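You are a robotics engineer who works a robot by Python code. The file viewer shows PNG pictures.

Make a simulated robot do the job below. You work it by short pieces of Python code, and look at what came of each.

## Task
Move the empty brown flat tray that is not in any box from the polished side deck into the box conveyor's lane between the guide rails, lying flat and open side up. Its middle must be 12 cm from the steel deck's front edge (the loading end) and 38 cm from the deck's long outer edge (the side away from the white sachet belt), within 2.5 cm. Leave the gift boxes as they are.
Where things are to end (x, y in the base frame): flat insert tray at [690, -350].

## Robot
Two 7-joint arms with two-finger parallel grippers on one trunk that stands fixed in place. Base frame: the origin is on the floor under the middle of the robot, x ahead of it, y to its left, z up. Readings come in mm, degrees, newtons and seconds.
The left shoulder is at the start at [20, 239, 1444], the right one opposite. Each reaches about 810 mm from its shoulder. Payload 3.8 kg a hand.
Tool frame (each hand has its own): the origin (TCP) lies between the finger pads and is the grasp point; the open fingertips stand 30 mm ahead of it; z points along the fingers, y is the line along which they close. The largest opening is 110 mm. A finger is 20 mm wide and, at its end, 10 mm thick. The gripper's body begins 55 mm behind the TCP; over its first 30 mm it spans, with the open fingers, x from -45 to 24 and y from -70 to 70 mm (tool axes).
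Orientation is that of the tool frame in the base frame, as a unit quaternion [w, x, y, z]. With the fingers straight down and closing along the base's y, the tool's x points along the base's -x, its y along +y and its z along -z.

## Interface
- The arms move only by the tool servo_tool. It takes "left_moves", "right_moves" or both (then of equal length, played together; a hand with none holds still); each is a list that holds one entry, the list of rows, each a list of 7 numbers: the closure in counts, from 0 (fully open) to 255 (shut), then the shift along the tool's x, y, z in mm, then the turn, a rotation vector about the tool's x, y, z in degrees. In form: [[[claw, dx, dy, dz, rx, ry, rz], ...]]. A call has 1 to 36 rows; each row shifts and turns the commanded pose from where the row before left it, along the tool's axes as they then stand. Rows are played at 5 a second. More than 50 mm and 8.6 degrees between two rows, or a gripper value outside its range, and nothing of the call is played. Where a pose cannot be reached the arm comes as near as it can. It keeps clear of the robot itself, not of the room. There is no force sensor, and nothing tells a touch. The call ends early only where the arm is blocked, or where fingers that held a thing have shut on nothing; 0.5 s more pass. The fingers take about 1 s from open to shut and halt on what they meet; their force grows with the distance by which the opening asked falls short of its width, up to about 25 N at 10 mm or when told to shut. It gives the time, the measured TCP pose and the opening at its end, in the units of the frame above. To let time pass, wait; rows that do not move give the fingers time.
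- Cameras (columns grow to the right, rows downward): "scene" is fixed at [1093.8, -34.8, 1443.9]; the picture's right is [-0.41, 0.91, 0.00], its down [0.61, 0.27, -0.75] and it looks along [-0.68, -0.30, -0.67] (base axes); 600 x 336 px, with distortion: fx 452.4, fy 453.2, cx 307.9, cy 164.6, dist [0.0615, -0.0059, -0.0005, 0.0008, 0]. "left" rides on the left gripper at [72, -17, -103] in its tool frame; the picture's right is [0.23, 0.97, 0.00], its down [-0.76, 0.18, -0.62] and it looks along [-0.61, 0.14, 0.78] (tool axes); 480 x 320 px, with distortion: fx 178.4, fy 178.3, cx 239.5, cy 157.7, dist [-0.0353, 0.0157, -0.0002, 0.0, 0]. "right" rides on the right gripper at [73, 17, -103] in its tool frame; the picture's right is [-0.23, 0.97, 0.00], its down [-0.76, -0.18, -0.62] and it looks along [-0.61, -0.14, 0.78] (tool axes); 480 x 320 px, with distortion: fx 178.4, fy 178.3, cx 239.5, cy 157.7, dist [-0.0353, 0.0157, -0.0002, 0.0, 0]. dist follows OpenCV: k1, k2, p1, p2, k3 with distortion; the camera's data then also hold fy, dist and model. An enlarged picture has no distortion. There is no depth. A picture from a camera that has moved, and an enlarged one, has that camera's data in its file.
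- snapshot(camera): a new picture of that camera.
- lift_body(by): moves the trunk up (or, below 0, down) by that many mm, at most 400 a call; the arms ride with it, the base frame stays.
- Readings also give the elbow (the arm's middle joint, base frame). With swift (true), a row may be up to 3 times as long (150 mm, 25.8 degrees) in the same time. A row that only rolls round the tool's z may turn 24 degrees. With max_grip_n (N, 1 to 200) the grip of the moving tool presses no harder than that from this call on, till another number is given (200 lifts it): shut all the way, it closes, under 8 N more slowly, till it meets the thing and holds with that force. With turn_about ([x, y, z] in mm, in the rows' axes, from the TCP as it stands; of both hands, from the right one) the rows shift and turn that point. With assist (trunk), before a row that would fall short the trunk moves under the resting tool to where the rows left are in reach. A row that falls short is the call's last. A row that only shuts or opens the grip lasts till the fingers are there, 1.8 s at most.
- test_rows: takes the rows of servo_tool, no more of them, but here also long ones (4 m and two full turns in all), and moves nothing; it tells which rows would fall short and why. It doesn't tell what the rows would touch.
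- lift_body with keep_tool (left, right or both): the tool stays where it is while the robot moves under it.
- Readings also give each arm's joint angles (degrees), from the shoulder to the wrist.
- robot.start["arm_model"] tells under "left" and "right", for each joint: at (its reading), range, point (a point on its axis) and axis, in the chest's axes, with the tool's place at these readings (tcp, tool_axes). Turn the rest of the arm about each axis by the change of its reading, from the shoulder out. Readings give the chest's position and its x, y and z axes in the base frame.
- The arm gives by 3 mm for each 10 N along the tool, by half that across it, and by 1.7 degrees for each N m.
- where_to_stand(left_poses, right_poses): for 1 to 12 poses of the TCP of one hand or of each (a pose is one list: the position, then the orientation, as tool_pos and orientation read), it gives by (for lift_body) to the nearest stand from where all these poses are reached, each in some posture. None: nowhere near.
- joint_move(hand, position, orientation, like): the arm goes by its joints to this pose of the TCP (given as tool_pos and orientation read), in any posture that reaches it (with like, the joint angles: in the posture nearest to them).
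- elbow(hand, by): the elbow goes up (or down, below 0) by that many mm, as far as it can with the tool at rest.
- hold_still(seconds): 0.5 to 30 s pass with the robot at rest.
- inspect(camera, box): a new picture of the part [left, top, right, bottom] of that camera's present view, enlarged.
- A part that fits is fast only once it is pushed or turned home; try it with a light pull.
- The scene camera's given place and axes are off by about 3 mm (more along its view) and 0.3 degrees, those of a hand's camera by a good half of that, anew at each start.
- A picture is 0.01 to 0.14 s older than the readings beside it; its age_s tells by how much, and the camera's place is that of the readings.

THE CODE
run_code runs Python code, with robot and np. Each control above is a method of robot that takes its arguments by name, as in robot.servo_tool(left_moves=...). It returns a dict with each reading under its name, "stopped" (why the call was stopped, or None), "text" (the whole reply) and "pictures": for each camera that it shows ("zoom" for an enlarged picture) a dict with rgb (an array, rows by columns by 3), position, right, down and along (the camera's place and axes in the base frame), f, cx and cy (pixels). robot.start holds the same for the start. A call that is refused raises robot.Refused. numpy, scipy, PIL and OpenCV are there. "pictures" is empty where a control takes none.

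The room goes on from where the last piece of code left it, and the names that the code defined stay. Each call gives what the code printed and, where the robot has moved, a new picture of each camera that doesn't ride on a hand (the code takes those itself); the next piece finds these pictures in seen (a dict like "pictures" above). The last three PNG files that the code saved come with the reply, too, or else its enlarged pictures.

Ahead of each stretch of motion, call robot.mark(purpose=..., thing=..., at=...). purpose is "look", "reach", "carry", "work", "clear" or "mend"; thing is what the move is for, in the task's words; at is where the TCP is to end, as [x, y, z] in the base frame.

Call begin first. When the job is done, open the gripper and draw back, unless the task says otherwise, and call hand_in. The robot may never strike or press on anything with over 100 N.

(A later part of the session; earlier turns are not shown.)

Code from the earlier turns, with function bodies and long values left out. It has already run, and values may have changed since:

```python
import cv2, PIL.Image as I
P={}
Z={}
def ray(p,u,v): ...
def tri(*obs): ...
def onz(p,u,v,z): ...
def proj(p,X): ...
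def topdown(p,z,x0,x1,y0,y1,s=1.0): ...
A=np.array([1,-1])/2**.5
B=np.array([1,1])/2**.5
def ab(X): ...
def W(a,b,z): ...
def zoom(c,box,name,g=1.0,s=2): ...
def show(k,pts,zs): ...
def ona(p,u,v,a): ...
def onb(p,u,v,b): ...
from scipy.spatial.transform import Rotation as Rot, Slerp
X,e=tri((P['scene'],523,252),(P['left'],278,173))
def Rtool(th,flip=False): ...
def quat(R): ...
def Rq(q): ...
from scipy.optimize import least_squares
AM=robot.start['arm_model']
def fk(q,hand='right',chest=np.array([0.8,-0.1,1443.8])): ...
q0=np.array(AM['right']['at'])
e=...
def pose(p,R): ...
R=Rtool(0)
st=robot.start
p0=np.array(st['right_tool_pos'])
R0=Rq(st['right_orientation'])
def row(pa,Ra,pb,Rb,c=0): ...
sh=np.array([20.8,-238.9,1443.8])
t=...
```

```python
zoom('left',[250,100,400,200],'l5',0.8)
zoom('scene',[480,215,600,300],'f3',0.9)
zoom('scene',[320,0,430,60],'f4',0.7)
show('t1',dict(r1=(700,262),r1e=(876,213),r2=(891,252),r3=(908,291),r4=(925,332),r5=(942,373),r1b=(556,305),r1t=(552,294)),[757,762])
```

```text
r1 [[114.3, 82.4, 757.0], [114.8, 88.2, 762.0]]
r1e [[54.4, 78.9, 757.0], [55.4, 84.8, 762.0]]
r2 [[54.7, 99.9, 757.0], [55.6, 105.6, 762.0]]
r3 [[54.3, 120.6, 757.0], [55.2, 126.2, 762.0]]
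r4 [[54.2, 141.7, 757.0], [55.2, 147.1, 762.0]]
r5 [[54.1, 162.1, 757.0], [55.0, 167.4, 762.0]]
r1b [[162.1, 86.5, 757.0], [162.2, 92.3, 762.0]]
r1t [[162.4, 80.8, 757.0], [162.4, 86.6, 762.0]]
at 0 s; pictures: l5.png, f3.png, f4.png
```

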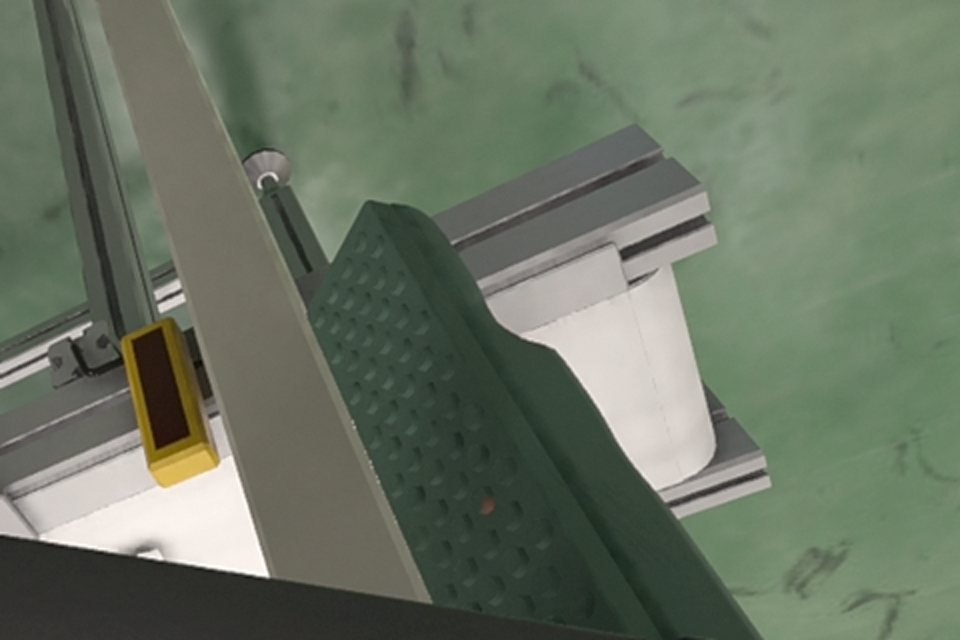

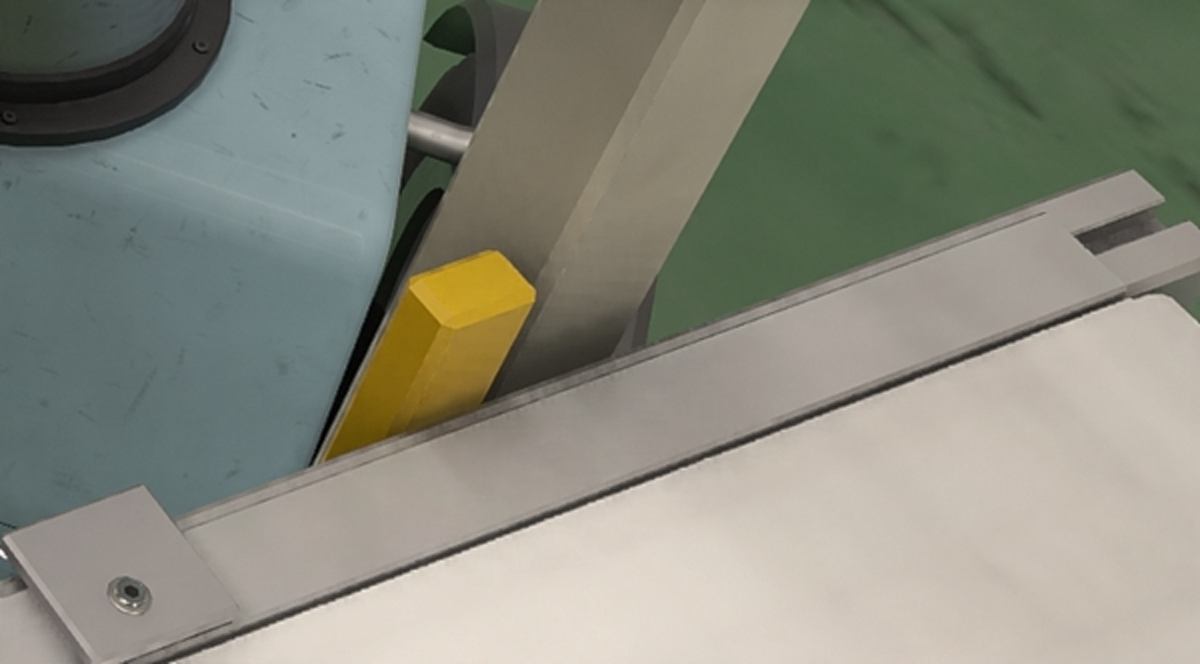

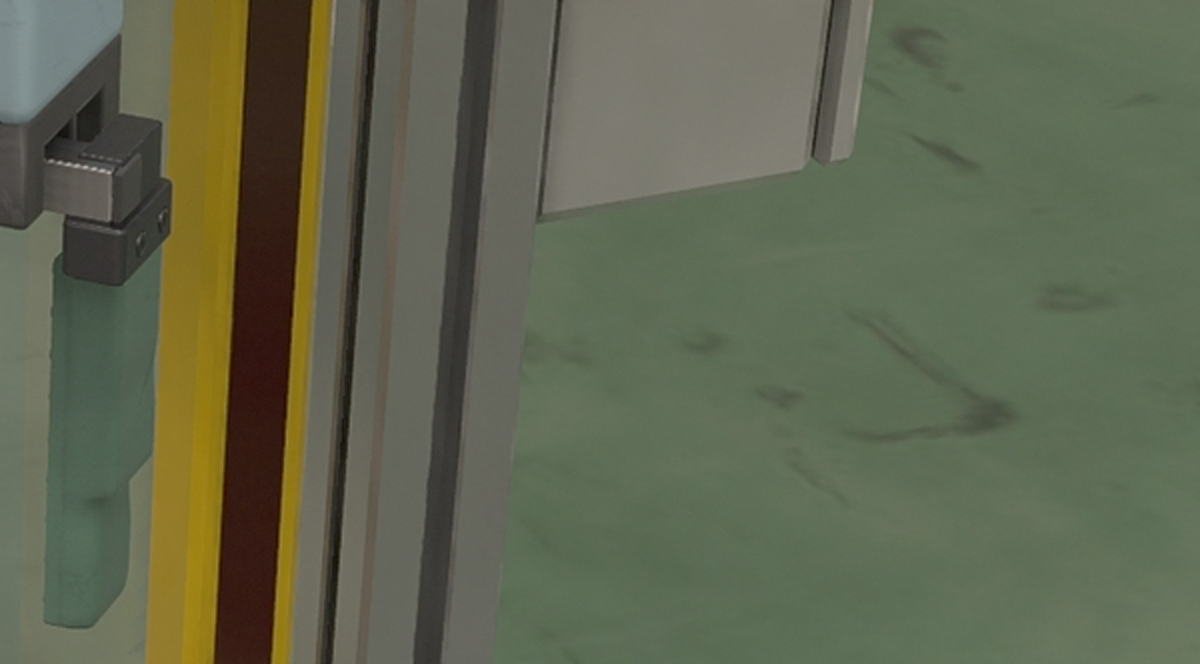

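```python
X,e=tri((Z['l5'],707,191),(Z['f3'],1133,170));print('belt corner',X,ab(X),e)
X,e=tri((Z['l5'],716,241),(Z['f3'],1215,250));print('belt corner2',X,ab(X),e)
X,e=tri((Z['l5'],184,466),(Z['f3'],472,290));print('yellow top',X,ab(X),e)
ql=np.array(AM['left']['at']);p,R,pts=fk(ql,'left')
for x in list(pts)+[p]: print(ab(x))
def jac(q,hand,ch):
    p,R,_=fk(q,hand,ch);J=np.zeros((6,7))
    for i in range(7):
        d=q.copy();d[i]+=.01;p2,R2,_=fk(d,hand,ch)
        J[:3,i]=(p2-p)/.01;J[3:,i]=np.degrees(Rot.from_matrix(R2@R.T).as_rotvec())/.01*3
    return p,R,J
def ik(q,pt,Rt,cz,hand='right'):
    ch=np.array([.8,-.1,cz]);q=q.copy();rg=np.array(AM[hand]['range'])
    for it in range(30):
        p,R,J=jac(q,hand,ch);e=np.r_[pt-p,np.degrees(Rot.from_matrix(Rt@R.T).as_rotvec())*3]
        if np.linalg.norm(e)<.05:break
        dq=J.T@np.linalg.solve(J@J.T+.01*np.eye(6),e)
        bad=(q+dq<rg[:,0])|(q+dq>rg[:,1])
        if bad.any():
            J[:,bad]=0;dq=J.T@np.linalg.solve(J@J.T+.01*np.eye(6),e)
        q=q+dq
    return q,np.linalg.norm(e)
def sim(q,cz,way,hand='right',n=20):
    p,R,_=fk(q,hand,np.array([.8,-.1,cz]))
    for name,pt,Rt,c2 in way:
        sl=Slerp([0,1],Rot.from_matrix([R,Rt]));mb=1e9;m6=0;me=0
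        for s in np.linspace(0,1,n+1)[1:]:
            c=cz+(c2-cz)*s;q,e=ik(q,p+(pt-p)*s,sl(s).as_matrix(),c,hand);pts=fk(q,hand,np.array([.8,-.1,c]))[2]
            mb=min(mb,ab(pts[3])[1]);m6=max(m6,abs(q[5]));me=max(me,e)
        print(name,q.round(0),'elb',ab(pts[3]),'wr',ab(pts[5]),'minb',mb,'max6',round(m6),'err',round(me,1))
        p,R,cz=pt,Rt,c2
    return q
def tcp(a,b,z,R): return W(a,b,z)-30*R[:,2]
Rg=Rtool(25);bt=68;cz=1060
way=[('fwd',tcp(95,100,960,Rg),Rg,1443.8),('low',tcp(95,100,960,Rg),Rg,cz),('pre',tcp(168,bt,820,Rg),Rg,cz),('grasp',tcp(168,bt,764,Rg),Rg,cz),('out',tcp(128,bt+10,768,Rg),Rg,cz),('up',tcp(122,bt+20,820,Rg),Rg,cz),('over',tcp(114,bt+266,820,Rg),Rg,cz),('down',tcp(114,bt+266,764,Rg),Rg,cz)]
sim(q0,1443.8,way)
```

```text
belt corner [404.1 235.9 812.1] [-495.5  593.3  812.1] [1.0, 1.0]
belt corner2 [420.8 252.2 811.1] [-495.3  616.6  811.1] [1.1, 1.1]
yellow top [532.2  95.3 845.5] [-305.5  584.4  845.5] [1.5, 1.5]
[-719.8  275.4 1443.8]
[-768.6  324.2 1443.8]
[-716.5  393.8 1401.3]
[-573.5  536.6 1296.6]
[-487.6  497.2 1264.5]
[-337.8  367.5 1223.5]
[-337.8  367.5 1168.5]
[-337.8  367.5 1033.5]
fwd [ 29.  31.  22.  43.  39. -81. -85.] elb [-195.3  -28.1 1222.2] wr [  95.     7.  1159.4] minb -64.5 max6 106 err 0.0
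low [  55.   59.   -8.   72.   73. -113.  -47.] elb [-126.7  -98.1  988.4] wr [  95.     7.  1159.4] minb -98.1 max6 114 err 0.0
pre [ 56.  54. -13.  42.  65. -96. -73.] elb [-124.   -72.2  975.2] wr [ 168.   -25.  1019.4] minb -100.2 max6 113 err 0.0
grasp [ 52.  52. -13.  37.  65. -90. -77.] elb [-128.2  -65.8  957.6] wr [168.  -25.  963.4] minb -72.1 max6 96 err 0.0
out [ 35.  56.  -6.  60.  72. -91. -64.] elb [-152.3 -111.   926.9] wr [128.  -15.  967.4] minb -111.0 max6 91 err 0.0
up [ 38.  58.  -6.  65.  72. -97. -59.] elb [-146.1 -112.2  941.7] wr [ 122.    -5.  1019.4] minb -112.7 max6 97 err 0.0
over [ 67.  29. -25.  40.  55. -88. -51.] elb [-132.4   77.8  973.9] wr [ 114.   241.  1019.4] minb -104.7 max6 97 err 0.0
down [ 64.  28. -25.  35.  55. -81. -55.] elb [-139.3   82.2  956.8] wr [114.  241.  963.4] minb 77.8 max6 88 err 0.0
at 0 s; pictures: none, as the robot has not moved
```

```python
def swivel(q,cz):
    pts=fk(q,'right',np.array([.8,-.1,cz]))[2];s,e,w=pts[1],pts[3],pts[5]
    l=(w-s)/np.linalg.norm(w-s);dn=np.array([0,0,-1.]);dn-=l*(dn@l);dn/=np.linalg.norm(dn);out=np.cross(dn,l)
    return np.degrees(np.arctan2((e-s)@out,(e-s)@dn))
def iks(q,pt,Rt,cz,phi):
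    rg=np.array(AM['right']['range'])
    def f(q):
        p,R,_=fk(q,'right',np.array([.8,-.1,cz]));return np.r_[p-pt,3*np.degrees(Rot.from_matrix(Rt@R.T).as_rotvec()),swivel(q,cz)-phi]
    r=least_squares(f,q,bounds=(rg[:,0],rg[:,1]));return r.x,r.cost
print('start swivel',swivel(q0,1443.8))
B3=np.array([*B,0]);A3=np.array([*A,0])
Rg=Rtool(25);bt=68;cz=1064
Rf=Rot.from_rotvec(-B3*np.radians(14)).as_matrix()@Rg;print(Rf[:,2]@A3)
pf=tcp(135,bt+10,935,Rf)
for phi in [10,0,-10,-20]:
    qf,c=iks(np.array([29,31,22,43,39,-81,-85.]),pf,Rf,1443.8,phi);print('== phi',phi,qf.round(0),c)
    print([ (list(ab(fk(q0+(qf-q0)*s)[0])),ab(fk(q0+(qf-q0)*s)[2][3])[1]) for s in (.25,.5,.75)].__repr__().replace('np.float64',''))
    way=[('low',pf,Rf,cz),('pre',tcp(168,bt,820,Rg),Rg,cz),('grasp',tcp(168,bt,764,Rg),Rg,cz),('out',tcp(130,bt+10,768,Rg),Rg,cz),('up',tcp(126,bt+30,815,Rg),Rg,cz),('over',tcp(114,bt+266,815,Rg),Rg,cz),('down',tcp(114,bt+266,764,Rg),Rg,cz)]
    sim(qf,1443.8,way,n=10)
```

```text
start swivel 12.796850557616505
0.2192556978366463
== phi 10 [ 29.  30.  29.  38.  36. -65. -99.] 1.692041429980331e-26
[([(-57.4), (62.0), (966.0)], (-48.7)), ([(11.9), (73.3), (952.9)], (-37.2)), ([(75.1), (74.3), (952.4)], (-29.4))]
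low [  46.   47.   16.   77.   47. -113.  -65.] elb [-137.4  -63.9  936.7] wr [  86.8  -15.  1128.5] minb -63.9 max6 114 err 0.0
pre [  55.   47.    9.   42.   43. -103.  -78.] elb [-125.   -43.5  962.3] wr [ 168.   -25.  1019.4] minb -63.4 max6 112 err 0.0
grasp [ 51.  45.   9.  37.  43. -96. -82.] elb [-130.2  -41.   947.2] wr [168.  -25.  963.4] minb -43.5 max6 102 err 0.0
out [  37.   43.   16.   59.   47. -102.  -72.] elb [-157.2  -60.3  897.5] wr [130.  -15.  967.4] minb -60.3 max6 102 err 0.0
up [  41.   43.   14.   63.   47. -108.  -67.] elb [-148.6  -49.8  909.5] wr [ 126.     5.  1014.4] minb -59.5 max6 108 err 0.0
over [ 65.  22.  -3.  40.  34. -92. -57.] elb [-145.7  101.8  963.1] wr [ 114.   241.  1014.4] minb -36.1 max6 107 err 0.0
down [ 62.  21.  -3.  34.  34. -86. -60.] elb [-150.6  102.2  950.5] wr [114.  241.  963.4] minb 101.4 max6 92 err 0.0
== phi 0 [  31.   27.   37.   38.   27.  -67. -102.] 5.031727544505322e-26
[([(-52.7), (51.4), (967.8)], (-45.4)), ([(18.5), (56.9), (955.3)], (-30.7)), ([(79.8), (60.4), (953.9)], (-19.8))]
low [  45.   49.   15.   77.   49. -112.  -64.] elb [-137.8  -71.1  939.1] wr [  86.7  -15.  1128.5] minb -71.1 max6 113 err 0.0
pre [  55.   47.    7.   42.   45. -102.  -78.] elb [-124.9  -46.6  963.3] wr [ 168.   -25.  1019.4] minb -70.4 max6 111 err 0.0
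grasp [ 51.  46.   7.  37.  46. -95. -81.] elb [-130.1  -43.6  948.1] wr [168.  -25.  963.4] minb -46.6 max6 101 err 0.0
out [  36.   44.   14.   59.   50. -101.  -71.] elb [-156.8  -65.6  899.7] wr [130.  -15.  967.4] minb -65.6 max6 101 err 0.0
up [  41.   44.   12.   63.   50. -107.  -66.] elb [-148.3  -55.5  911.7] wr [ 126.     5.  1014.4] minb -64.8 max6 107 err 0.0
over [ 65.  23.  -5.  40.  36. -92. -57.] elb [-144.4   99.2  963.8] wr [ 114.   241.  1014.4] minb -41.8 max6 106 err 0.0
down [ 62.  22.  -5.  34.  36. -85. -60.] elb [-149.5  100.   951.1] wr [114.  241.  963.4] minb 98.9 max6 91 err 0.0
== phi -10 [  33.   25.   46.   38.   19.  -68. -105.] 2.2738481833758904e-26
[([(-47.8), (40.8), (970.1)], (-42.0)), ([(24.6), (40.2), (958.0)], (-24.1)), ([(83.7), (46.3), (955.0)], (-10.2))]
low [  45.   48.   15.   77.   48. -112.  -64.] elb [-137.7  -68.9  938.3] wr [  86.7  -15.  1128.5] minb -68.9 max6 113 err 0.0
pre [  55.   47.    7.   42.   45. -102.  -78.] elb [-124.9  -45.7  963. ] wr [ 168.   -25.  1019.4] minb -68.3 max6 112 err 0.0
grasp [ 51.  46.   8.  37.  45. -95. -82.] elb [-130.1  -42.8  947.8] wr [168.  -25.  963.4] minb -45.7 max6 102 err 0.0
out [  37.   44.   15.   59.   49. -102.  -71.] elb [-156.9  -64.   899. ] wr [130.  -15.  967.4] minb -64.0 max6 102 err 0.0
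up [  41.   44.   13.   63.   49. -107.  -66.] elb [-148.4  -53.8  911. ] wr [ 126.     5.  1014.4] minb -63.2 max6 107 err 0.0
over [ 65.  23.  -5.  40.  36. -92. -57.] elb [-144.8  100.   963.5] wr [ 114.   241.  1014.4] minb -40.1 max6 106 err 0.0
down [ 62.  22.  -4.  34.  36. -85. -60.] elb [-149.8  100.7  950.9] wr [114.  241.  963.4] minb 99.7 max6 91 err 0.0
== phi -20 [  36.   23.   54.   38.   11.  -69. -109.] 7.9900343353417e-26
[([(-42.5), (30.1), (972.9)], (-38.6)), ([(30.3), (23.1), (961.0)], (-17.6)), ([(86.7), (31.7), (955.8)], (-0.8))]
low [  45.   50.   13.   77.   51. -111.  -63.] elb [-138.1  -78.1  941.7] wr [  86.7  -15.  1128.5] minb -86.2 max6 113 err 0.0
pre [  55.   48.    5.   42.   48. -101.  -77.] elb [-124.9  -49.6  964.4] wr [ 168.   -25.  1019.4] minb -77.2 max6 110 err 0.0
grasp [ 51.  47.   5.  37.  48. -95. -81.] elb [-129.9  -46.1  949.1] wr [168.  -25.  963.4] minb -49.6 max6 101 err 0.0
out [  36.   46.   12.   59.   52. -100.  -70.] elb [-156.4  -70.7  902. ] wr [130.  -15.  967.4] minb -70.7 max6 100 err 0.0
up [  41.   45.   11.   63.   52. -106.  -65.] elb [-147.9  -61.1  914.1] wr [ 126.     5.  1014.4] minb -70.0 max6 106 err 0.0
over [ 65.  24.  -7.  40.  38. -91. -56.] elb [-143.1   96.7  964.5] wr [ 114.   241.  1014.4] minb -47.2 max6 105 err 0.0
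down [ 62.  23.  -7.  34.  38. -85. -59.] elb [-148.4   98.   951.7] wr [114.  241.  963.4] minb 96.5 max6 91 err 0.0
at 0 s; pictures: none, as the robot has not moved
```

```python
for lean,a,z,b,tl in [(20,168,955,bt,25),(20,168,955,bt+10,15),(20,165,950,bt+15,10)]:
    Rf=Rot.from_rotvec(-B3*np.radians(lean)).as_matrix()@Rtool(tl)
    pf=tcp(a,b,z,Rf);print('==',lean,a,z,b,tl,pf,np.degrees(Rot.from_matrix(R0.T@Rf).magnitude()),np.degrees(Rot.from_matrix(Rg.T@Rf).magnitude()))
    way=[('fwd',pf,Rf,1443.8),('low',pf,Rf,cz),('pre',tcp(168,bt,820,Rg),Rg,cz),('grasp',tcp(168,bt,764,Rg),Rg,cz),('out',tcp(130,bt+10,768,Rg),Rg,cz),('up',tcp(126,bt+30,815,Rg),Rg,cz)]
    sim(q0,1443.8,way,n=12)
way=[('fwd',tcp(100,bt+10,965,Rg),Rg,1443.8),('low',tcp(100,bt+10,965,Rg),Rg,1204),('f2',tcp(168,bt,965,Rg),Rg,1204),('pre',tcp(168,bt,825,Rg),Rg,cz),('grasp',tcp(168,bt,764,Rg),Rg,cz),('out',tcp(130,bt+10,768,Rg),Rg,cz),('up',tcp(126,bt+30,815,Rg),Rg,cz)]
print('== two lifts');sim(q0,1443.8,way,n=12)
way=[('fwd',tcp(168,bt,1145,Rg),Rg,1443.8),('pre',tcp(168,bt,825,Rg),Rg,1124),('grasp',tcp(168,bt,764,Rg),Rg,cz),('out',tcp(130,bt+10,768,Rg),Rg,cz),('up',tcp(126,bt+30,815,Rg),Rg,cz)]
print('== arch');sim(q0,1443.8,way,n=12)
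```

```text
== 20 168 955 68 25 [ 486.33653945 -607.10019153  980.54952219] 58.17132577739716 19.999999999999993
fwd [  31.   35.   21.   34.   44.  -59. -101.] elb [-183.9  -38.2 1235.9] wr [  99.8  -25.  1142.4] minb -75.6 max6 103 err 0.0
low [  50.   50.   13.   72.   45. -107.  -70.] elb [-130.3  -67.3  956.2] wr [  99.8  -25.  1142.4] minb -77.4 max6 107 err 0.0
pre [  55.   47.    8.   42.   44. -103.  -78.] elb [-124.9  -44.1  962.5] wr [ 168.   -25.  1019.4] minb -66.5 max6 107 err 0.0
grasp [ 51.  45.   9.  37.  44. -96. -82.] elb [-130.2  -41.6  947.3] wr [168.  -25.  963.4] minb -44.2 max6 102 err 0.0
out [  37.   43.   16.   59.   48. -102.  -72.] elb [-157.1  -61.4  897.9] wr [130.  -15.  967.4] minb -61.4 max6 102 err 0.0
up [  41.   43.   14.   63.   48. -108.  -67.] elb [-148.6  -51.   910. ] wr [ 126.     5.  1014.4] minb -60.8 max6 108 err 0.0
== 20 168 955 78 15 [ 496.44976405 -596.1218683   982.23020114] 53.39624175652322 22.337905624709816
fwd [ 30.  32.  15.  41.  31. -60. -86.] elb [-190.8  -27.1 1227. ] wr [  95.3   21.1 1154.7] minb -68.3 max6 104 err 0.0
low [  55.   46.    8.   73.   33. -112.  -69.] elb [-124.8  -40.8  962. ] wr [  95.3   21.1 1154.7] minb -57.8 max6 112 err 0.0
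pre [  55.   45.   12.   42.   39. -104.  -79.] elb [-125.   -37.4  960.7] wr [ 168.   -25.  1019.4] minb -42.2 max6 111 err 0.0
grasp [ 52.  44.  13.  37.  39. -97. -83.] elb [-130.3  -35.9  945.6] wr [168.  -25.  963.4] minb -37.4 max6 103 err 0.0
out [  38.   41.   20.   59.   43. -104.  -74.] elb [-157.8  -50.   894. ] wr [130.  -15.  967.4] minb -50.0 max6 104 err 0.0
up [  42.   41.   18.   63.   42. -110.  -69.] elb [-149.3  -38.6  906.1] wr [ 126.     5.  1014.4] minb -49.2 max6 110 err 0.0
== 20 165 950 83 10 [ 499.5337297  -588.52127226  977.76249735] 51.52859551788028 24.954120252232208
fwd [ 31.  31.  12.  42.  25. -60. -79.] elb [-192.5  -18.7 1224.7] wr [  90.9   44.8 1153.6] minb -65.5 max6 104 err 0.0
low [  56.   44.    6.   73.   28. -113.  -68.] elb [-124.7  -28.8  959.9] wr [  90.9   44.8 1153.6] minb -48.0 max6 113 err 0.0
pre [  55.   44.   15.   42.   36. -104.  -80.] elb [-124.9  -34.1  960. ] wr [ 168.   -25.  1019.4] minb -34.8 max6 113 err 0.0
grasp [ 52.  43.  15.  37.  37. -97. -84.] elb [-130.4  -33.2  945. ] wr [168.  -25.  963.4] minb -34.2 max6 104 err 0.0
out [  38.   40.   22.   59.   40. -105.  -75.] elb [-158.   -44.5  892.5] wr [130.  -15.  967.4] minb -44.5 max6 105 err 0.0
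up [  43.   39.   20.   63.   40. -111.  -70.] elb [-149.6  -32.6  904.7] wr [ 126.     5.  1014.4] minb -43.6 max6 111 err 0.0
== two lifts
fwd [ 29.  33.  22.  42.  40. -81. -87.] elb [-191.3  -38.9 1227.5] wr [ 100.   -15.  1164.4] minb -68.8 max6 105 err 0.0
low [  34.   43.   20.   74.   50. -113.  -64.] elb [-162.4  -69.2 1031.7] wr [ 100.   -15.  1164.4] minb -69.2 max6 113 err 0.0
f2 [  55.   47.    8.   42.   44. -103.  -78.] elb [-124.3  -44.3 1104.4] wr [ 168.   -25.  1164.4] minb -68.0 max6 112 err 0.0
pre [  55.   47.    8.   42.   44. -103.  -78.] elb [-124.3  -44.3  964.4] wr [ 168.   -25.  1024.4] minb -44.3 max6 103 err 0.0
grasp [ 51.  45.   9.  37.  44. -96. -82.] elb [-130.2  -41.7  947.3] wr [168.  -25.  963.4] minb -44.3 max6 102 err 0.0
out [  37.   43.   16.   59.   48. -102.  -72.] elb [-157.1  -61.7  898. ] wr [130.  -15.  967.4] minb -61.7 max6 102 err 0.0
up [  41.   43.   14.   63.   48. -108.  -67.] elb [-148.5  -51.3  910.1] wr [ 126.     5.  1014.4] minb -61.0 max6 108 err 0.0
== arch
fwd [ 52.  43.  15.  37.  37. -97. -84.] elb [-130.3  -33.4 1325.1] wr [ 168.   -25.  1344.4] minb -65.2 max6 109 err 0.0
pre [ 52.  43.  15.  37.  37. -97. -84.] elb [-130.3  -33.4 1005.3] wr [ 168.   -25.  1024.4] minb -33.4 max6 97 err 0.0
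grasp [ 52.  43.  15.  37.  37. -97. -84.] elb [-130.4  -33.3  945.1] wr [168.  -25.  963.4] minb -33.4 max6 97 err 0.0
out [  38.   40.   22.   59.   40. -105.  -75.] elb [-158.   -44.9  892.6] wr [130.  -15.  967.4] minb -44.9 max6 105 err 0.0
up [  43.   39.   20.   63.   40. -111.  -70.] elb [-149.6  -33.   904.8] wr [ 126.     5.  1014.4] minb -44.0 max6 111 err 0.0
at 0 s; pictures: none, as the robot has not moved
```

```python
def cur(s): return np.array(s['right_tool_pos']),Rq(s['right_orientation'])
def rows_from(p,R,poses,claws):
    out=[]
    for (pb,Rb),c in zip(poses,claws):
        out.append(row(p,R,pb,Rb,c));p,R=pb,Rb
    a=np.array(out);print('rows',len(a),'max step',np.linalg.norm(a[:,1:4],axis=1).max().round(1),np.linalg.norm(a[:,4:],axis=1).max().round(1))
    return out
def simposes(s,poses):
    q=np.array(s['right_joint angles'],float);c=s['chest position'][2];L=[]
    for p,R in poses:
        q,e=ik(q,p,R,c);L.append([*ab(fk(q,'right',np.array([.8,-.1,c]))[2][3]),q[5],q[3],e])
    print(np.array(L).round(0))
def rep(s):
    p,R=cur(s);print(s['text']);print('tip',ab(p+30*R[:,2]),'elbow',ab(s['right_elbow']),'y axis (a,b,z) deg',np.degrees([R[:,1]@A3,R[:,1]@B3,R[2,1]]).round(2),'tilt',np.degrees(np.arctan2(R[:,2]@B3,-R[2,2])).round(2))
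np.set_printoptions(suppress=True,linewidth=150)
Rf=Rot.from_rotvec(-B3*np.radians(21)).as_matrix()@Rtool(14);pf=tcp(168,76,948,Rf)
n=13;ss=(1-np.cos(np.pi*np.arange(1,n+1)/n))/2;sl=Slerp([0,1],Rot.from_matrix([R0,Rf]))
poses=[(p0+(pf-p0)*s+B3*12*4*s*(1-s),sl(s).as_matrix()) for s in ss]
rows=rows_from(p0,R0,poses,[round(162*min(1,(i+1)/10)) for i in range(n)])
simposes(st,poses)
t=robot.test_rows(right_moves=[rows]);print(t['text'])
if 'every row is in reach' in t['text']:
    robot.mark(purpose='reach',thing='empty brown flat tray',at=[float(x) for x in tcp(168,bt,764,Rg)])
    st=robot.servo_tool(right_moves=[rows]);rep(st)
    P['r_a']=robot.snapshot(camera='right')['pictures']['right']
    im=I.fromarray(P['r_a']['rgb']); im.resize((960,640),I.LANCZOS).save('r_a.png')
```

```text
rows 13 max step 35.0 6.4
[[-402.  -63. 1125. -106.  110.    0.]
 [-393.  -63. 1126. -105.  108.    0.]
 [-378.  -63. 1128. -102.  105.    0.]
 [-360.  -63. 1132.  -99.  101.    0.]
 [-338.  -63. 1138.  -94.   96.    0.]
 [-314.  -62. 1146.  -89.   90.    0.]
 [-291.  -60. 1156.  -83.   82.    0.]
 [-267.  -56. 1168.  -77.   74.    0.]
 [-245.  -50. 1181.  -71.   66.    0.]
 [-226.  -43. 1195.  -66.   57.    0.]
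 [-209.  -36. 1209.  -62.   49.    0.]
 [-197.  -30. 1220.  -59.   43.    0.]
 [-193.  -27. 1224.  -58.   41.    0.]]
every row is in reach
t: 1.9
left_tool_pos: [355.7, -31.8, 1033.4]
left_orientation: [-0.001, 0.0, 1.0, -0.001]
left_gripper_width: 110.2
left_joint angles: [63.7, 7.3, -98.7, 88.4, -116.3, 78.3, -94.1]
left_elbow: [306.9, 250.9, 1296.9]
right_tool_pos: [376.0, -473.6, 986.8]
right_orientation: [0.075, -0.169, 0.981, -0.05]
right_gripper_width: 53.4
right_joint angles: [3.9, 18.7, 21.3, 90.4, 15.6, -90.6, -40.0]
right_elbow: [66.9, -350.0, 1144.8]
right joints allow a turn about the tool's z of: [300.0, -170.0]
trunk travel left (down, up): [-540.0, 30.0]
chest position: [1.4, 4.8, 1444.0]
chest axes: [[1.0, 0.0, -0.0009], [0.0, 1.0, -0.0035], [0.0009, 0.0035, 1.0]]
stopped in row 8 (right hand): the arm was blocked; the commanded pose is now the measured one
tip [ -8.7  73.6 957.3] elbow [-319.7  -59.5 1144.8] y axis (a,b,z) deg [-51.14  24.85  -7.08] tilt 3.76
at 2 s; pictures: scene, r_a.png
```

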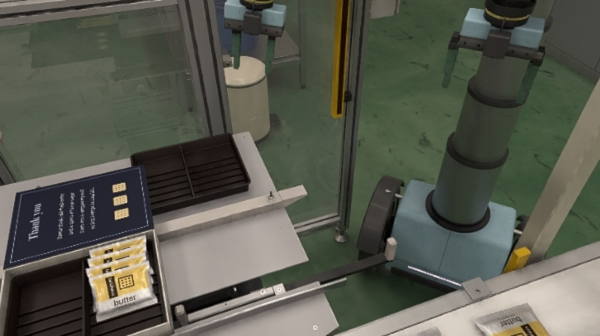

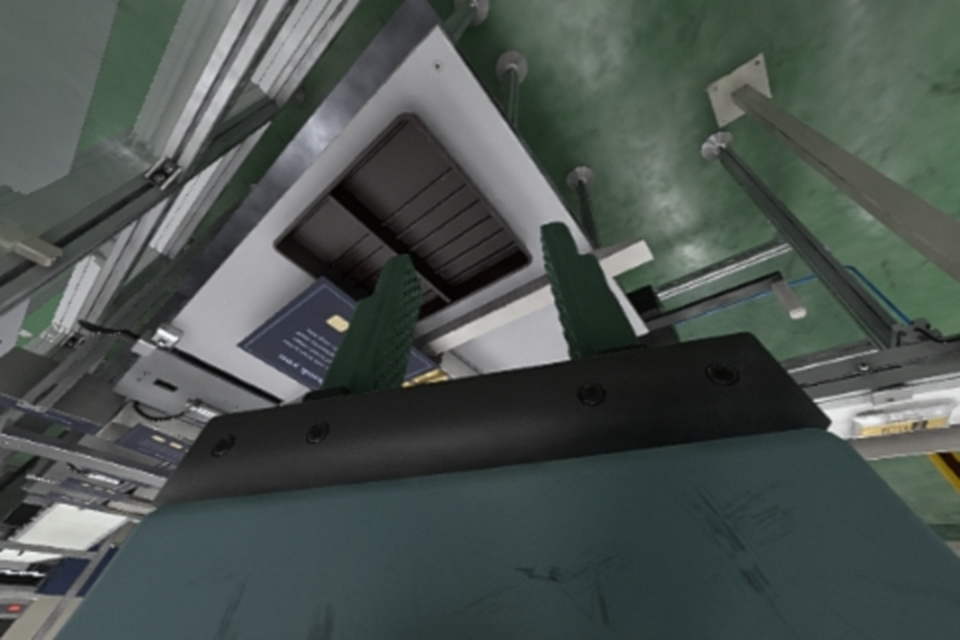

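```python
for nm,(u,v) in dict(curt_left=(756,555),curt_mid=(772,578),curt_right=(811,571),post_l=(815,560),post_mid=(858,560),post_r=(903,560)).items():
    print(nm,[list(map(float,ab(onb(Z['f1'],u,v,b)))) for b in (-160,-140,-120,-100,-80)])
q=zoom('scene',[300,70,380,135],'g1',0.7)
im=q['rgb'].astype(float);im=cv2.GaussianBlur(im,(0,0),2);d=im[...,0]-im[...,1]
I.fromarray(np.clip((d+25)*8,0,255).astype('u1')).save('g2.png')
d=np.abs(seen['scene']['rgb'].astype(int)-P['scene']['rgb'].astype(int)).sum(2)
I.fromarray(np.clip(d*3,0,255).astype('u1')).resize((1200,672)).save('diff.png')
print('swivel',swivel(np.array(st['right_joint angles']),1443.8))
```

```text
curt_left [[-296.7, -160.0, 630.7], [-287.5, -140.0, 646.2], [-278.4, -120.0, 661.7], [-269.2, -100.0, 677.2], [-260.1, -80.0, 692.7]]
curt_mid [[-308.4, -160.0, 610.1], [-299.1, -140.0, 625.9], [-289.7, -120.0, 641.8], [-280.3, -100.0, 657.7], [-270.9, -80.0, 673.6]]
curt_right [[-335.4, -160.0, 608.5], [-325.5, -140.0, 624.4], [-315.7, -120.0, 640.4], [-305.8, -100.0, 656.3], [-295.9, -80.0, 672.2]]
post_l [[-337.8, -160.0, 616.4], [-327.8, -140.0, 632.2], [-317.9, -120.0, 648.0], [-308.0, -100.0, 663.7], [-298.0, -80.0, 679.5]]
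post_mid [[-368.3, -160.0, 608.7], [-357.7, -140.0, 624.6], [-347.2, -120.0, 640.5], [-336.7, -100.0, 656.4], [-326.2, -80.0, 672.4]]
post_r [[-400.8, -160.0, 600.4], [-389.7, -140.0, 616.5], [-378.5, -120.0, 632.6], [-367.4, -100.0, 648.6], [-356.3, -80.0, 664.7]]
swivel 19.40238664300457
at 2 s; pictures: g1.png, g2.png, diff.png
```

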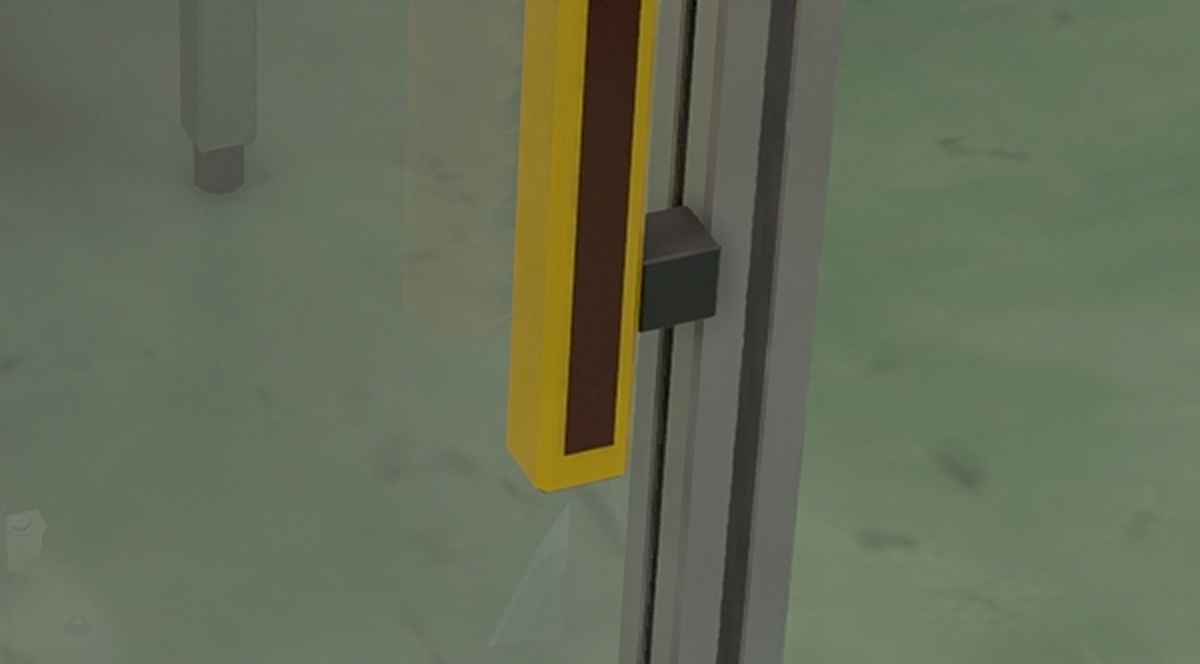

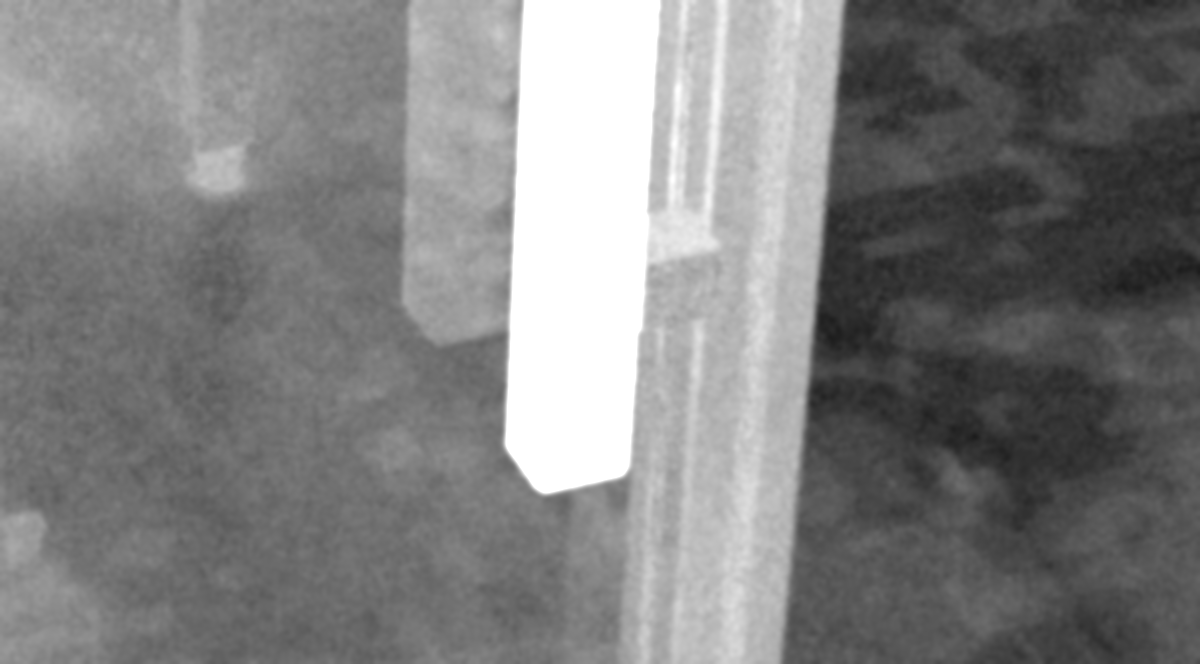

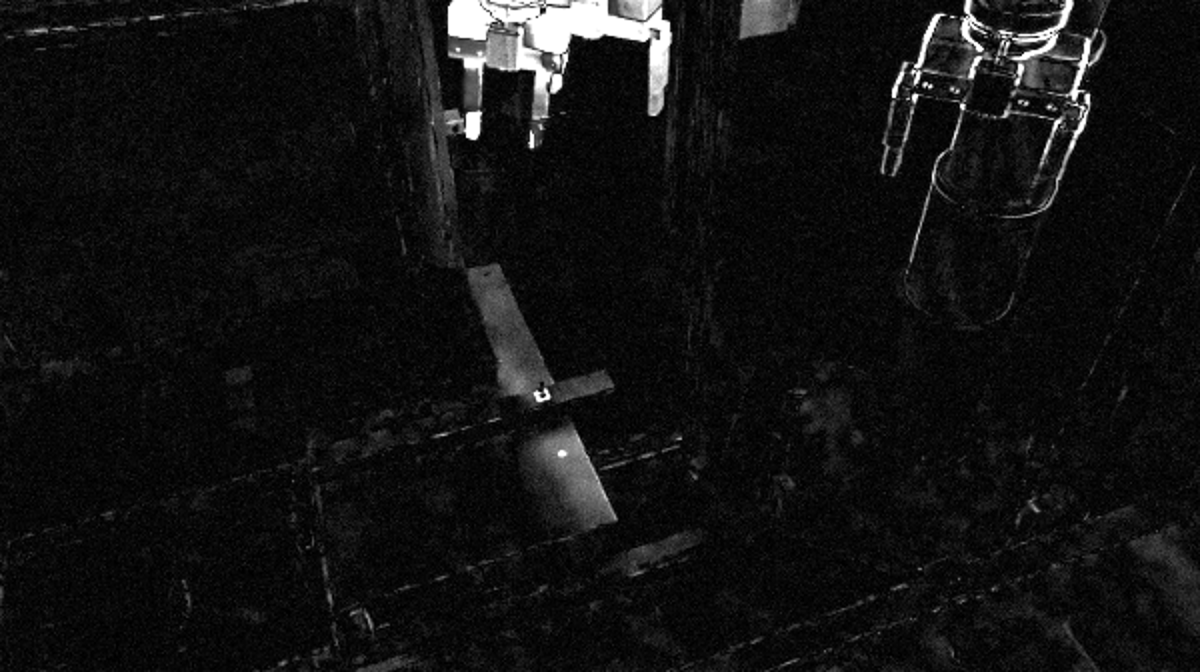

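```python
for b in (-100,-110,-120,-130):
    X=ab(onb(Z['g1'],541,492,b));Y=ab(onz(Z['g1'],403,303,X[2]));print(X,Y,'glass',(X[1]+Y[1])/2)
p,R=cur(st);qq=np.array(st['right_joint angles'])
for phi in (19.4,10,5,0,-10):
    q,c=iks(qq,p,R,1444,phi);print(phi,ab(fk(q)[2][3]),q.round(0))
robot.mark(purpose='mend',thing='empty brown flat tray',at=[float(x) for x in p])
try:
    st=robot.elbow(hand='right',by=-10);rep(st)
except robot.Refused as ex: print('refused',ex)
```

```text
[-279.1 -100.   656.3] [-278.8 -204.6  656.3] glass -152.3
[-283.7 -110.   648.4] [-283.4 -215.5  648.4] glass -162.75
[-288.4 -120.   640.4] [-288.1 -226.6  640.4] glass -173.3
[-293.1 -130.   632.4] [-292.8 -237.8  632.4] glass -183.9
19.4 [-318.1  -59.9 1143.9] [  4.  19.  21.  91.  15. -91. -39.]
10 [-328.7  -29.6 1137. ] [  6.  13.  27.  91.   9. -92. -46.]
5 [-333.2  -12.8 1135.1] [  8.  10.  30.  91.   5. -93. -50.]
0 [-336.9    4.3 1134.5] [ 10.   7.  34.  91.   2. -93. -54.]
-10 [-341.6   38.8 1137. ] [ 14.   1.  41.  91.  -5. -93. -61.]
t: 2.9
left_tool_pos: [355.4, -35.6, 1034.3]
left_orientation: [0.0, 0.0, 1.0, 0.001]
left_gripper_width: 110.2
left_joint angles: [63.7, 7.3, -98.7, 88.5, -116.3, 78.3, -94.1]
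left_elbow: [306.9, 250.9, 1296.9]
right_tool_pos: [372.9, -479.2, 986.9]
right_orientation: [0.075, -0.168, 0.982, -0.048]
right_gripper_width: 53.4
right_joint angles: [5.9, 14.4, 26.2, 90.5, 10.8, -91.8, -45.2]
right_elbow: [76.2, -331.5, 1139.5]
trunk travel left (down, up): [-540.0, 30.0]
chest position: [-0.3, -1.0, 1443.3]
chest axes: [[1.0, 0.0, 0.0003], [0.0, 1.0, 0.001], [-0.0003, -0.001, 1.0]]
tip [ -7.   67.5 957.4] elbow [-326.2  -39.8 1139.5] y axis (a,b,z) deg [-51.11  24.97  -6.84] tilt 3.88
at 3 s; pictures: scene
```

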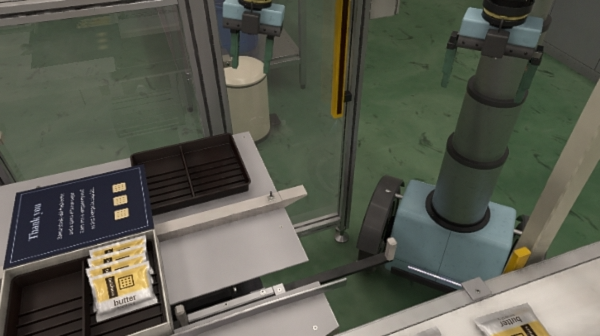

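```python
def clear(q,c):
    pts=fk(q,'right',np.array(c,float))[2];s,e,w=[ab(x) for x in (pts[1],pts[3],pts[5])]
    T=np.linspace(0,1,30)[:,None];X=np.r_[s+(e-s)*T,e+(w-e)*T]
    da=np.maximum(0,np.maximum(-310-X[:,0],X[:,0]+283));db=np.maximum(0,X[:,1]+110)
    return np.hypot(da,db).min().round(0),(X[:,1].min()+160).round(0)
print('at contact',clear(np.array([3.9,18.7,21.3,90.4,15.6,-90.6,-40.0]),[1.4,4.8,1444]),'now',clear(np.array(st['right_joint angles']),st['chest position']))
def simposes(s,poses,q=None,c=None,pr=True):
    q=np.array(s['right_joint angles'],float) if q is None else q;c=s['chest position'][2] if c is None else c;L=[]
    cs=np.broadcast_to(c,len(poses))
    for (p,R),c in zip(poses,cs):
        q,e=ik(q,p,R,c);L.append([*ab(fk(q,'right',np.array([.8,-.1,c]))[2][3]),q[5],q[3],e,*clear(q,[.8,-.1,c])])
    if pr:print(np.array(L).round(0))
    return q
def lin(pa,Ra,pb,Rb,n,ease=True):
    ss=np.arange(1,n+1)/n
    if ease:ss=(1-np.cos(np.pi*ss))/2
    sl=Slerp([0,1],Rot.from_matrix([Ra,Rb]));return [(pa+(pb-pa)*s,sl(s).as_matrix()) for s in ss]
P['r_a']=robot.snapshot(camera='right')['pictures']['right']
zoom('right',[110,0,340,200],'ra1',0.55,s=2)
p,R=cur(st)
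poses=lin(p,R,pf,Rf,10)
q=simposes(st,poses)
q=simposes(st,[(pf,Rf)]*8,q,np.linspace(1443,cz,9)[1:])
pp=[tcp(168,bt,764,Rg),tcp(130,bt+10,768,Rg),tcp(126,bt+30,815,Rg)]
q=simposes(st,lin(pf,Rf,pp[0],Rg,6)+lin(pp[0],Rg,pp[1],Rg,3)+lin(pp[1],Rg,pp[2],Rg,3),q,cz)
```

```text
at contact (np.float64(55.0), np.float64(104.0)) now (np.float64(72.0), np.float64(120.0))
[[-323.  -40. 1139.  -92.   90.    0.   72.  120.]
 [-314.  -40. 1142.  -90.   88.    0.   70.  120.]
 [-302.  -41. 1148.  -86.   84.    0.   69.  119.]
 [-285.  -41. 1156.  -82.   79.    0.   69.  119.]
 [-266.  -40. 1166.  -77.   72.    0.   72.  120.]
 [-247.  -37. 1178.  -72.   65.    0.   77.  123.]
 [-228.  -32. 1192.  -67.   57.    0.   82.  128.]
 [-211.  -27. 1206.  -63.   49.    0.   87.  133.]
 [-200.  -22. 1217.  -60.   43.    0.   91.  138.]
 [-195.  -20. 1222.  -59.   41.    0.   93.  140.]]
[[-202.  -32. 1168.  -69.   54.    0.   84.  128.]
 [-200.  -40. 1123.  -77.   63.    0.   79.  120.]
 [-193.  -44. 1083.  -84.   69.    0.   77.  116.]
 [-182.  -45. 1048.  -91.   73.    0.   77.  115.]
 [-170.  -44. 1017.  -97.   75.    0.   79.  116.]
 [-155.  -40.  991. -103.   77.    0.   82.  120.]
 [-141.  -36.  969. -108.   76.    0.   85.  124.]
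 [-128.  -30.  951. -112.   74.    0.   89.  130.]]
[[-130.  -30.  947. -112.   73.    0.   88.  130.]
 [-134.  -32.  937. -110.   70.    0.   87.  128.]
 [-138.  -34.  928. -107.   63.    0.   86.  126.]
 [-138.  -33.  928. -103.   53.    0.   87.  127.]
 [-133.  -31.  937. -100.   42.    0.   88.  129.]
 [-130.  -29.  944.  -98.   37.    0.   89.  131.]
 [-138.  -32.  927. -100.   44.    0.   87.  128.]
 [-152.  -36.  901. -104.   54.    0.   84.  124.]
 [-158.  -38.  891. -106.   59.    0.   83.  122.]
 [-156.  -35.  894. -108.   60.    0.   85.  125.]
 [-152.  -28.  900. -110.   62.    0.   88.  132.]
 [-150.  -25.  903. -112.   63.    0.   90.  135.]]
at 3 s; pictures: ra1.png
```

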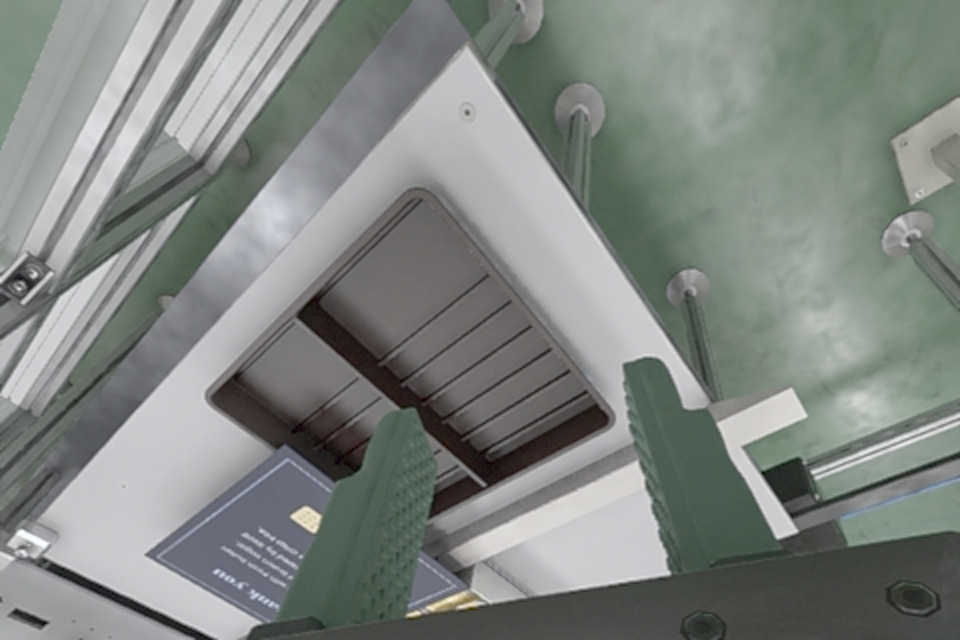

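```python
for n,(a1,a2) in dict(corner=((969,44),(467,43)),screw=((936,85),(467,112)),lid=((243,273),(285,444)),div1=((494,146),(297,318)),rib1e=((877,214),(489,276))).items():
    X,e=tri((Z['t1'],*a1),(Z['ra1'],*a2));print(n,ab(X),e)
p,R=cur(st);n=10;ss=(1-np.cos(np.pi*np.arange(1,n+1)/n))/2
Rf=Rot.from_rotvec(-B3*np.radians(21)).as_matrix()@Rtool(12);pf=tcp(168,80,946,Rf)
poses=[(a+B3*10*4*s*(1-s),b) for (a,b),s in zip(lin(p,R,pf,Rf,n),ss)]
simposes(st,poses)
rows=rows_from(p,R,poses,[162]*n)
t=robot.test_rows(right_moves=[rows]);print(t['text'])
if 'every row is in reach' in t['text']:
    robot.mark(purpose='reach',thing='empty brown flat tray',at=[float(x) for x in pf])
    st=robot.servo_tool(right_moves=[rows]);rep(st)
    P['r_b']=robot.snapshot(camera='right')['pictures']['right']
    im=I.fromarray(P['r_b']['rgb']); im.resize((960,640),I.LANCZOS).save('r_b.png')
```

```text
corner [ -1.6  -0.2 755.3] [2.3, 2.3]
screw [ 16.   19.  755.8] [1.9, 1.9]
lid [249.   80.4 791.1] [3.0, 3.0]
div1 [165.7  29.1 778.2] [3.3, 3.3]
rib1e [ 56.1  85.4 762.6] [1.0, 1.0]
[[-322.  -39. 1139.  -92.   90.    0.   72.  121.]
 [-314.  -38. 1142.  -90.   88.    0.   72.  122.]
 [-300.  -36. 1148.  -87.   84.    0.   74.  124.]
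 [-283.  -34. 1156.  -82.   78.    0.   76.  126.]
 [-264.  -32. 1166.  -78.   72.    0.   80.  128.]
 [-245.  -28. 1179.  -72.   64.    0.   84.  132.]
 [-226.  -24. 1193.  -67.   56.    0.   89.  136.]
 [-210.  -20. 1207.  -63.   49.    0.   92.  140.]
 [-199.  -16. 1218.  -60.   43.    0.   95.  144.]
 [-194.  -14. 1222.  -58.   41.    0.   96.  146.]]
rows 10 max step 26.4 4.8
every row is in reach
t: 5.2
left_tool_pos: [354.3, -35.5, 1034.3]
left_orientation: [0.0, 0.0, 1.0, 0.0]
left_gripper_width: 110.2
left_joint angles: [63.7, 7.3, -98.7, 88.5, -116.3, 78.3, -94.1]
left_elbow: [306.9, 250.9, 1296.9]
right_tool_pos: [499.3, -593.2, 971.6]
right_orientation: [0.165, -0.393, 0.895, -0.129]
right_gripper_width: 40.7
right_joint angles: [31.7, 30.0, 16.8, 39.2, 24.3, -57.2, -84.4]
right_elbow: [188.1, -407.6, 1223.1]
right joints allow a turn about the tool's z of: [290.0, -100.0]
trunk travel left (down, up): [-540.0, 30.0]
chest position: [-0.3, -0.2, 1444.2]
chest axes: [[1.0, 0.0, 0.0], [0.0, 1.0, 0.0], [0.0, 0.0, 1.0]]
tip [168.6  80.6 944.2] elbow [-193.3  -14.5 1223.1] y axis (a,b,z) deg [-53.44  -0.15 -20.67] tilt 12.91
at 5 s; pictures: scene, r_b.png
```

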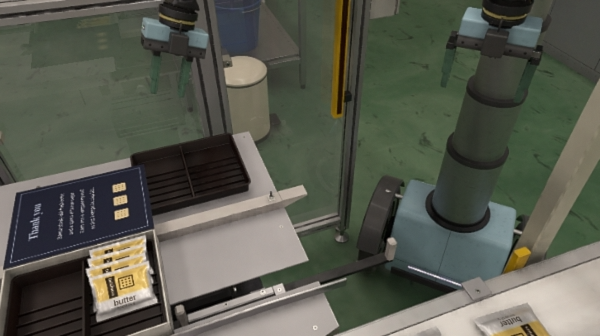

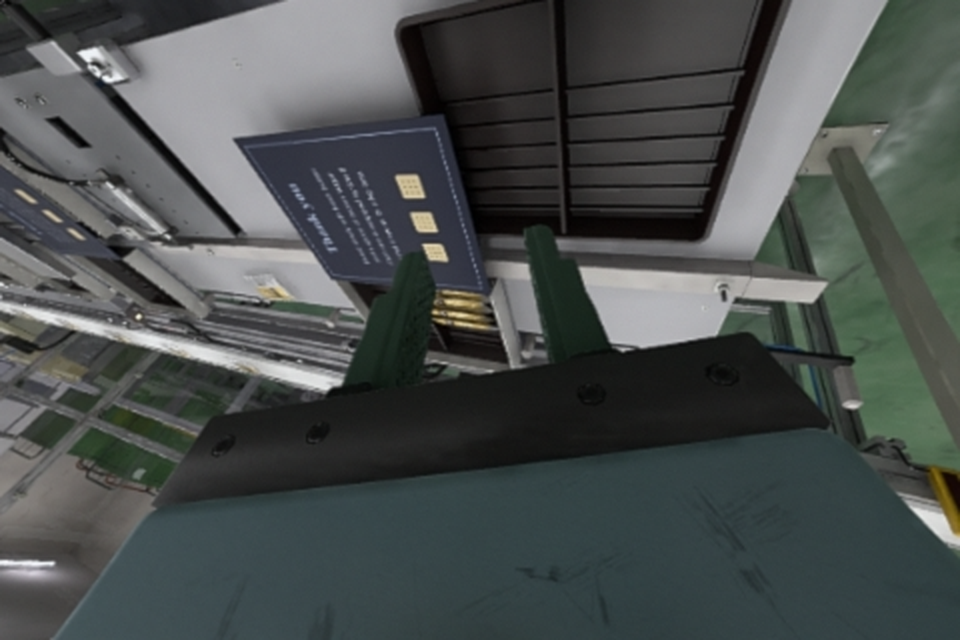

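```python
p,R=cur(st)
simposes(st,[(p,R)]*6,None,np.linspace(1444,1064,7)[1:])
robot.mark(purpose='reach',thing='empty brown flat tray',at=[float(x) for x in p])
st=robot.lift_body(by=-380,keep_tool='right');rep(st)
P['r_b']=robot.snapshot(camera='right')['pictures']['right']
zoom('right',[190,0,410,150],'rb1',0.55,s=2)
zoom('right',[110,40,290,170],'rb2',0.7,s=2)
```

```text
[[-200.  -32. 1154.  -70.   56.    0.   85.  128.]
 [-195.  -40. 1098.  -81.   66.    0.   79.  120.]
 [-182.  -42. 1049.  -90.   72.    0.   79.  118.]
 [-164.  -40. 1009.  -99.   76.    0.   81.  120.]
 [-146.  -34.  976. -106.   76.    0.   85.  126.]
 [-128.  -26.  951. -112.   74.    0.   90.  134.]]
t: 11.4
left_tool_pos: [355.2, -34.5, 654.3]
left_orientation: [0.0, 0.0, 1.0, 0.0]
left_gripper_width: 110.2
left_joint angles: [63.7, 7.4, -98.7, 88.5, -116.3, 78.3, -94.1]
left_elbow: [307.7, 248.7, 916.8]
right_tool_pos: [500.1, -591.8, 971.1]
right_orientation: [0.165, -0.392, 0.896, -0.13]
right_gripper_width: 40.7
right_joint angles: [54.3, 41.6, 11.8, 74.0, 24.0, -112.4, -72.1]
right_elbow: [226.1, -459.0, 950.1]
trunk travel left (down, up): [-160.0, 410.0]
chest position: [0.1, -1.0, 1064.8]
chest axes: [[1.0, 0.0, 0.0], [0.0, 1.0, 0.0], [0.0, 0.0, 1.0]]
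tip [168.2  82.1 943.7] elbow [-130.   -24.   950.1] y axis (a,b,z) deg [-53.41  -0.   -20.75] tilt 12.84
at 11 s; pictures: scene, rb1.png, rb2.png
```

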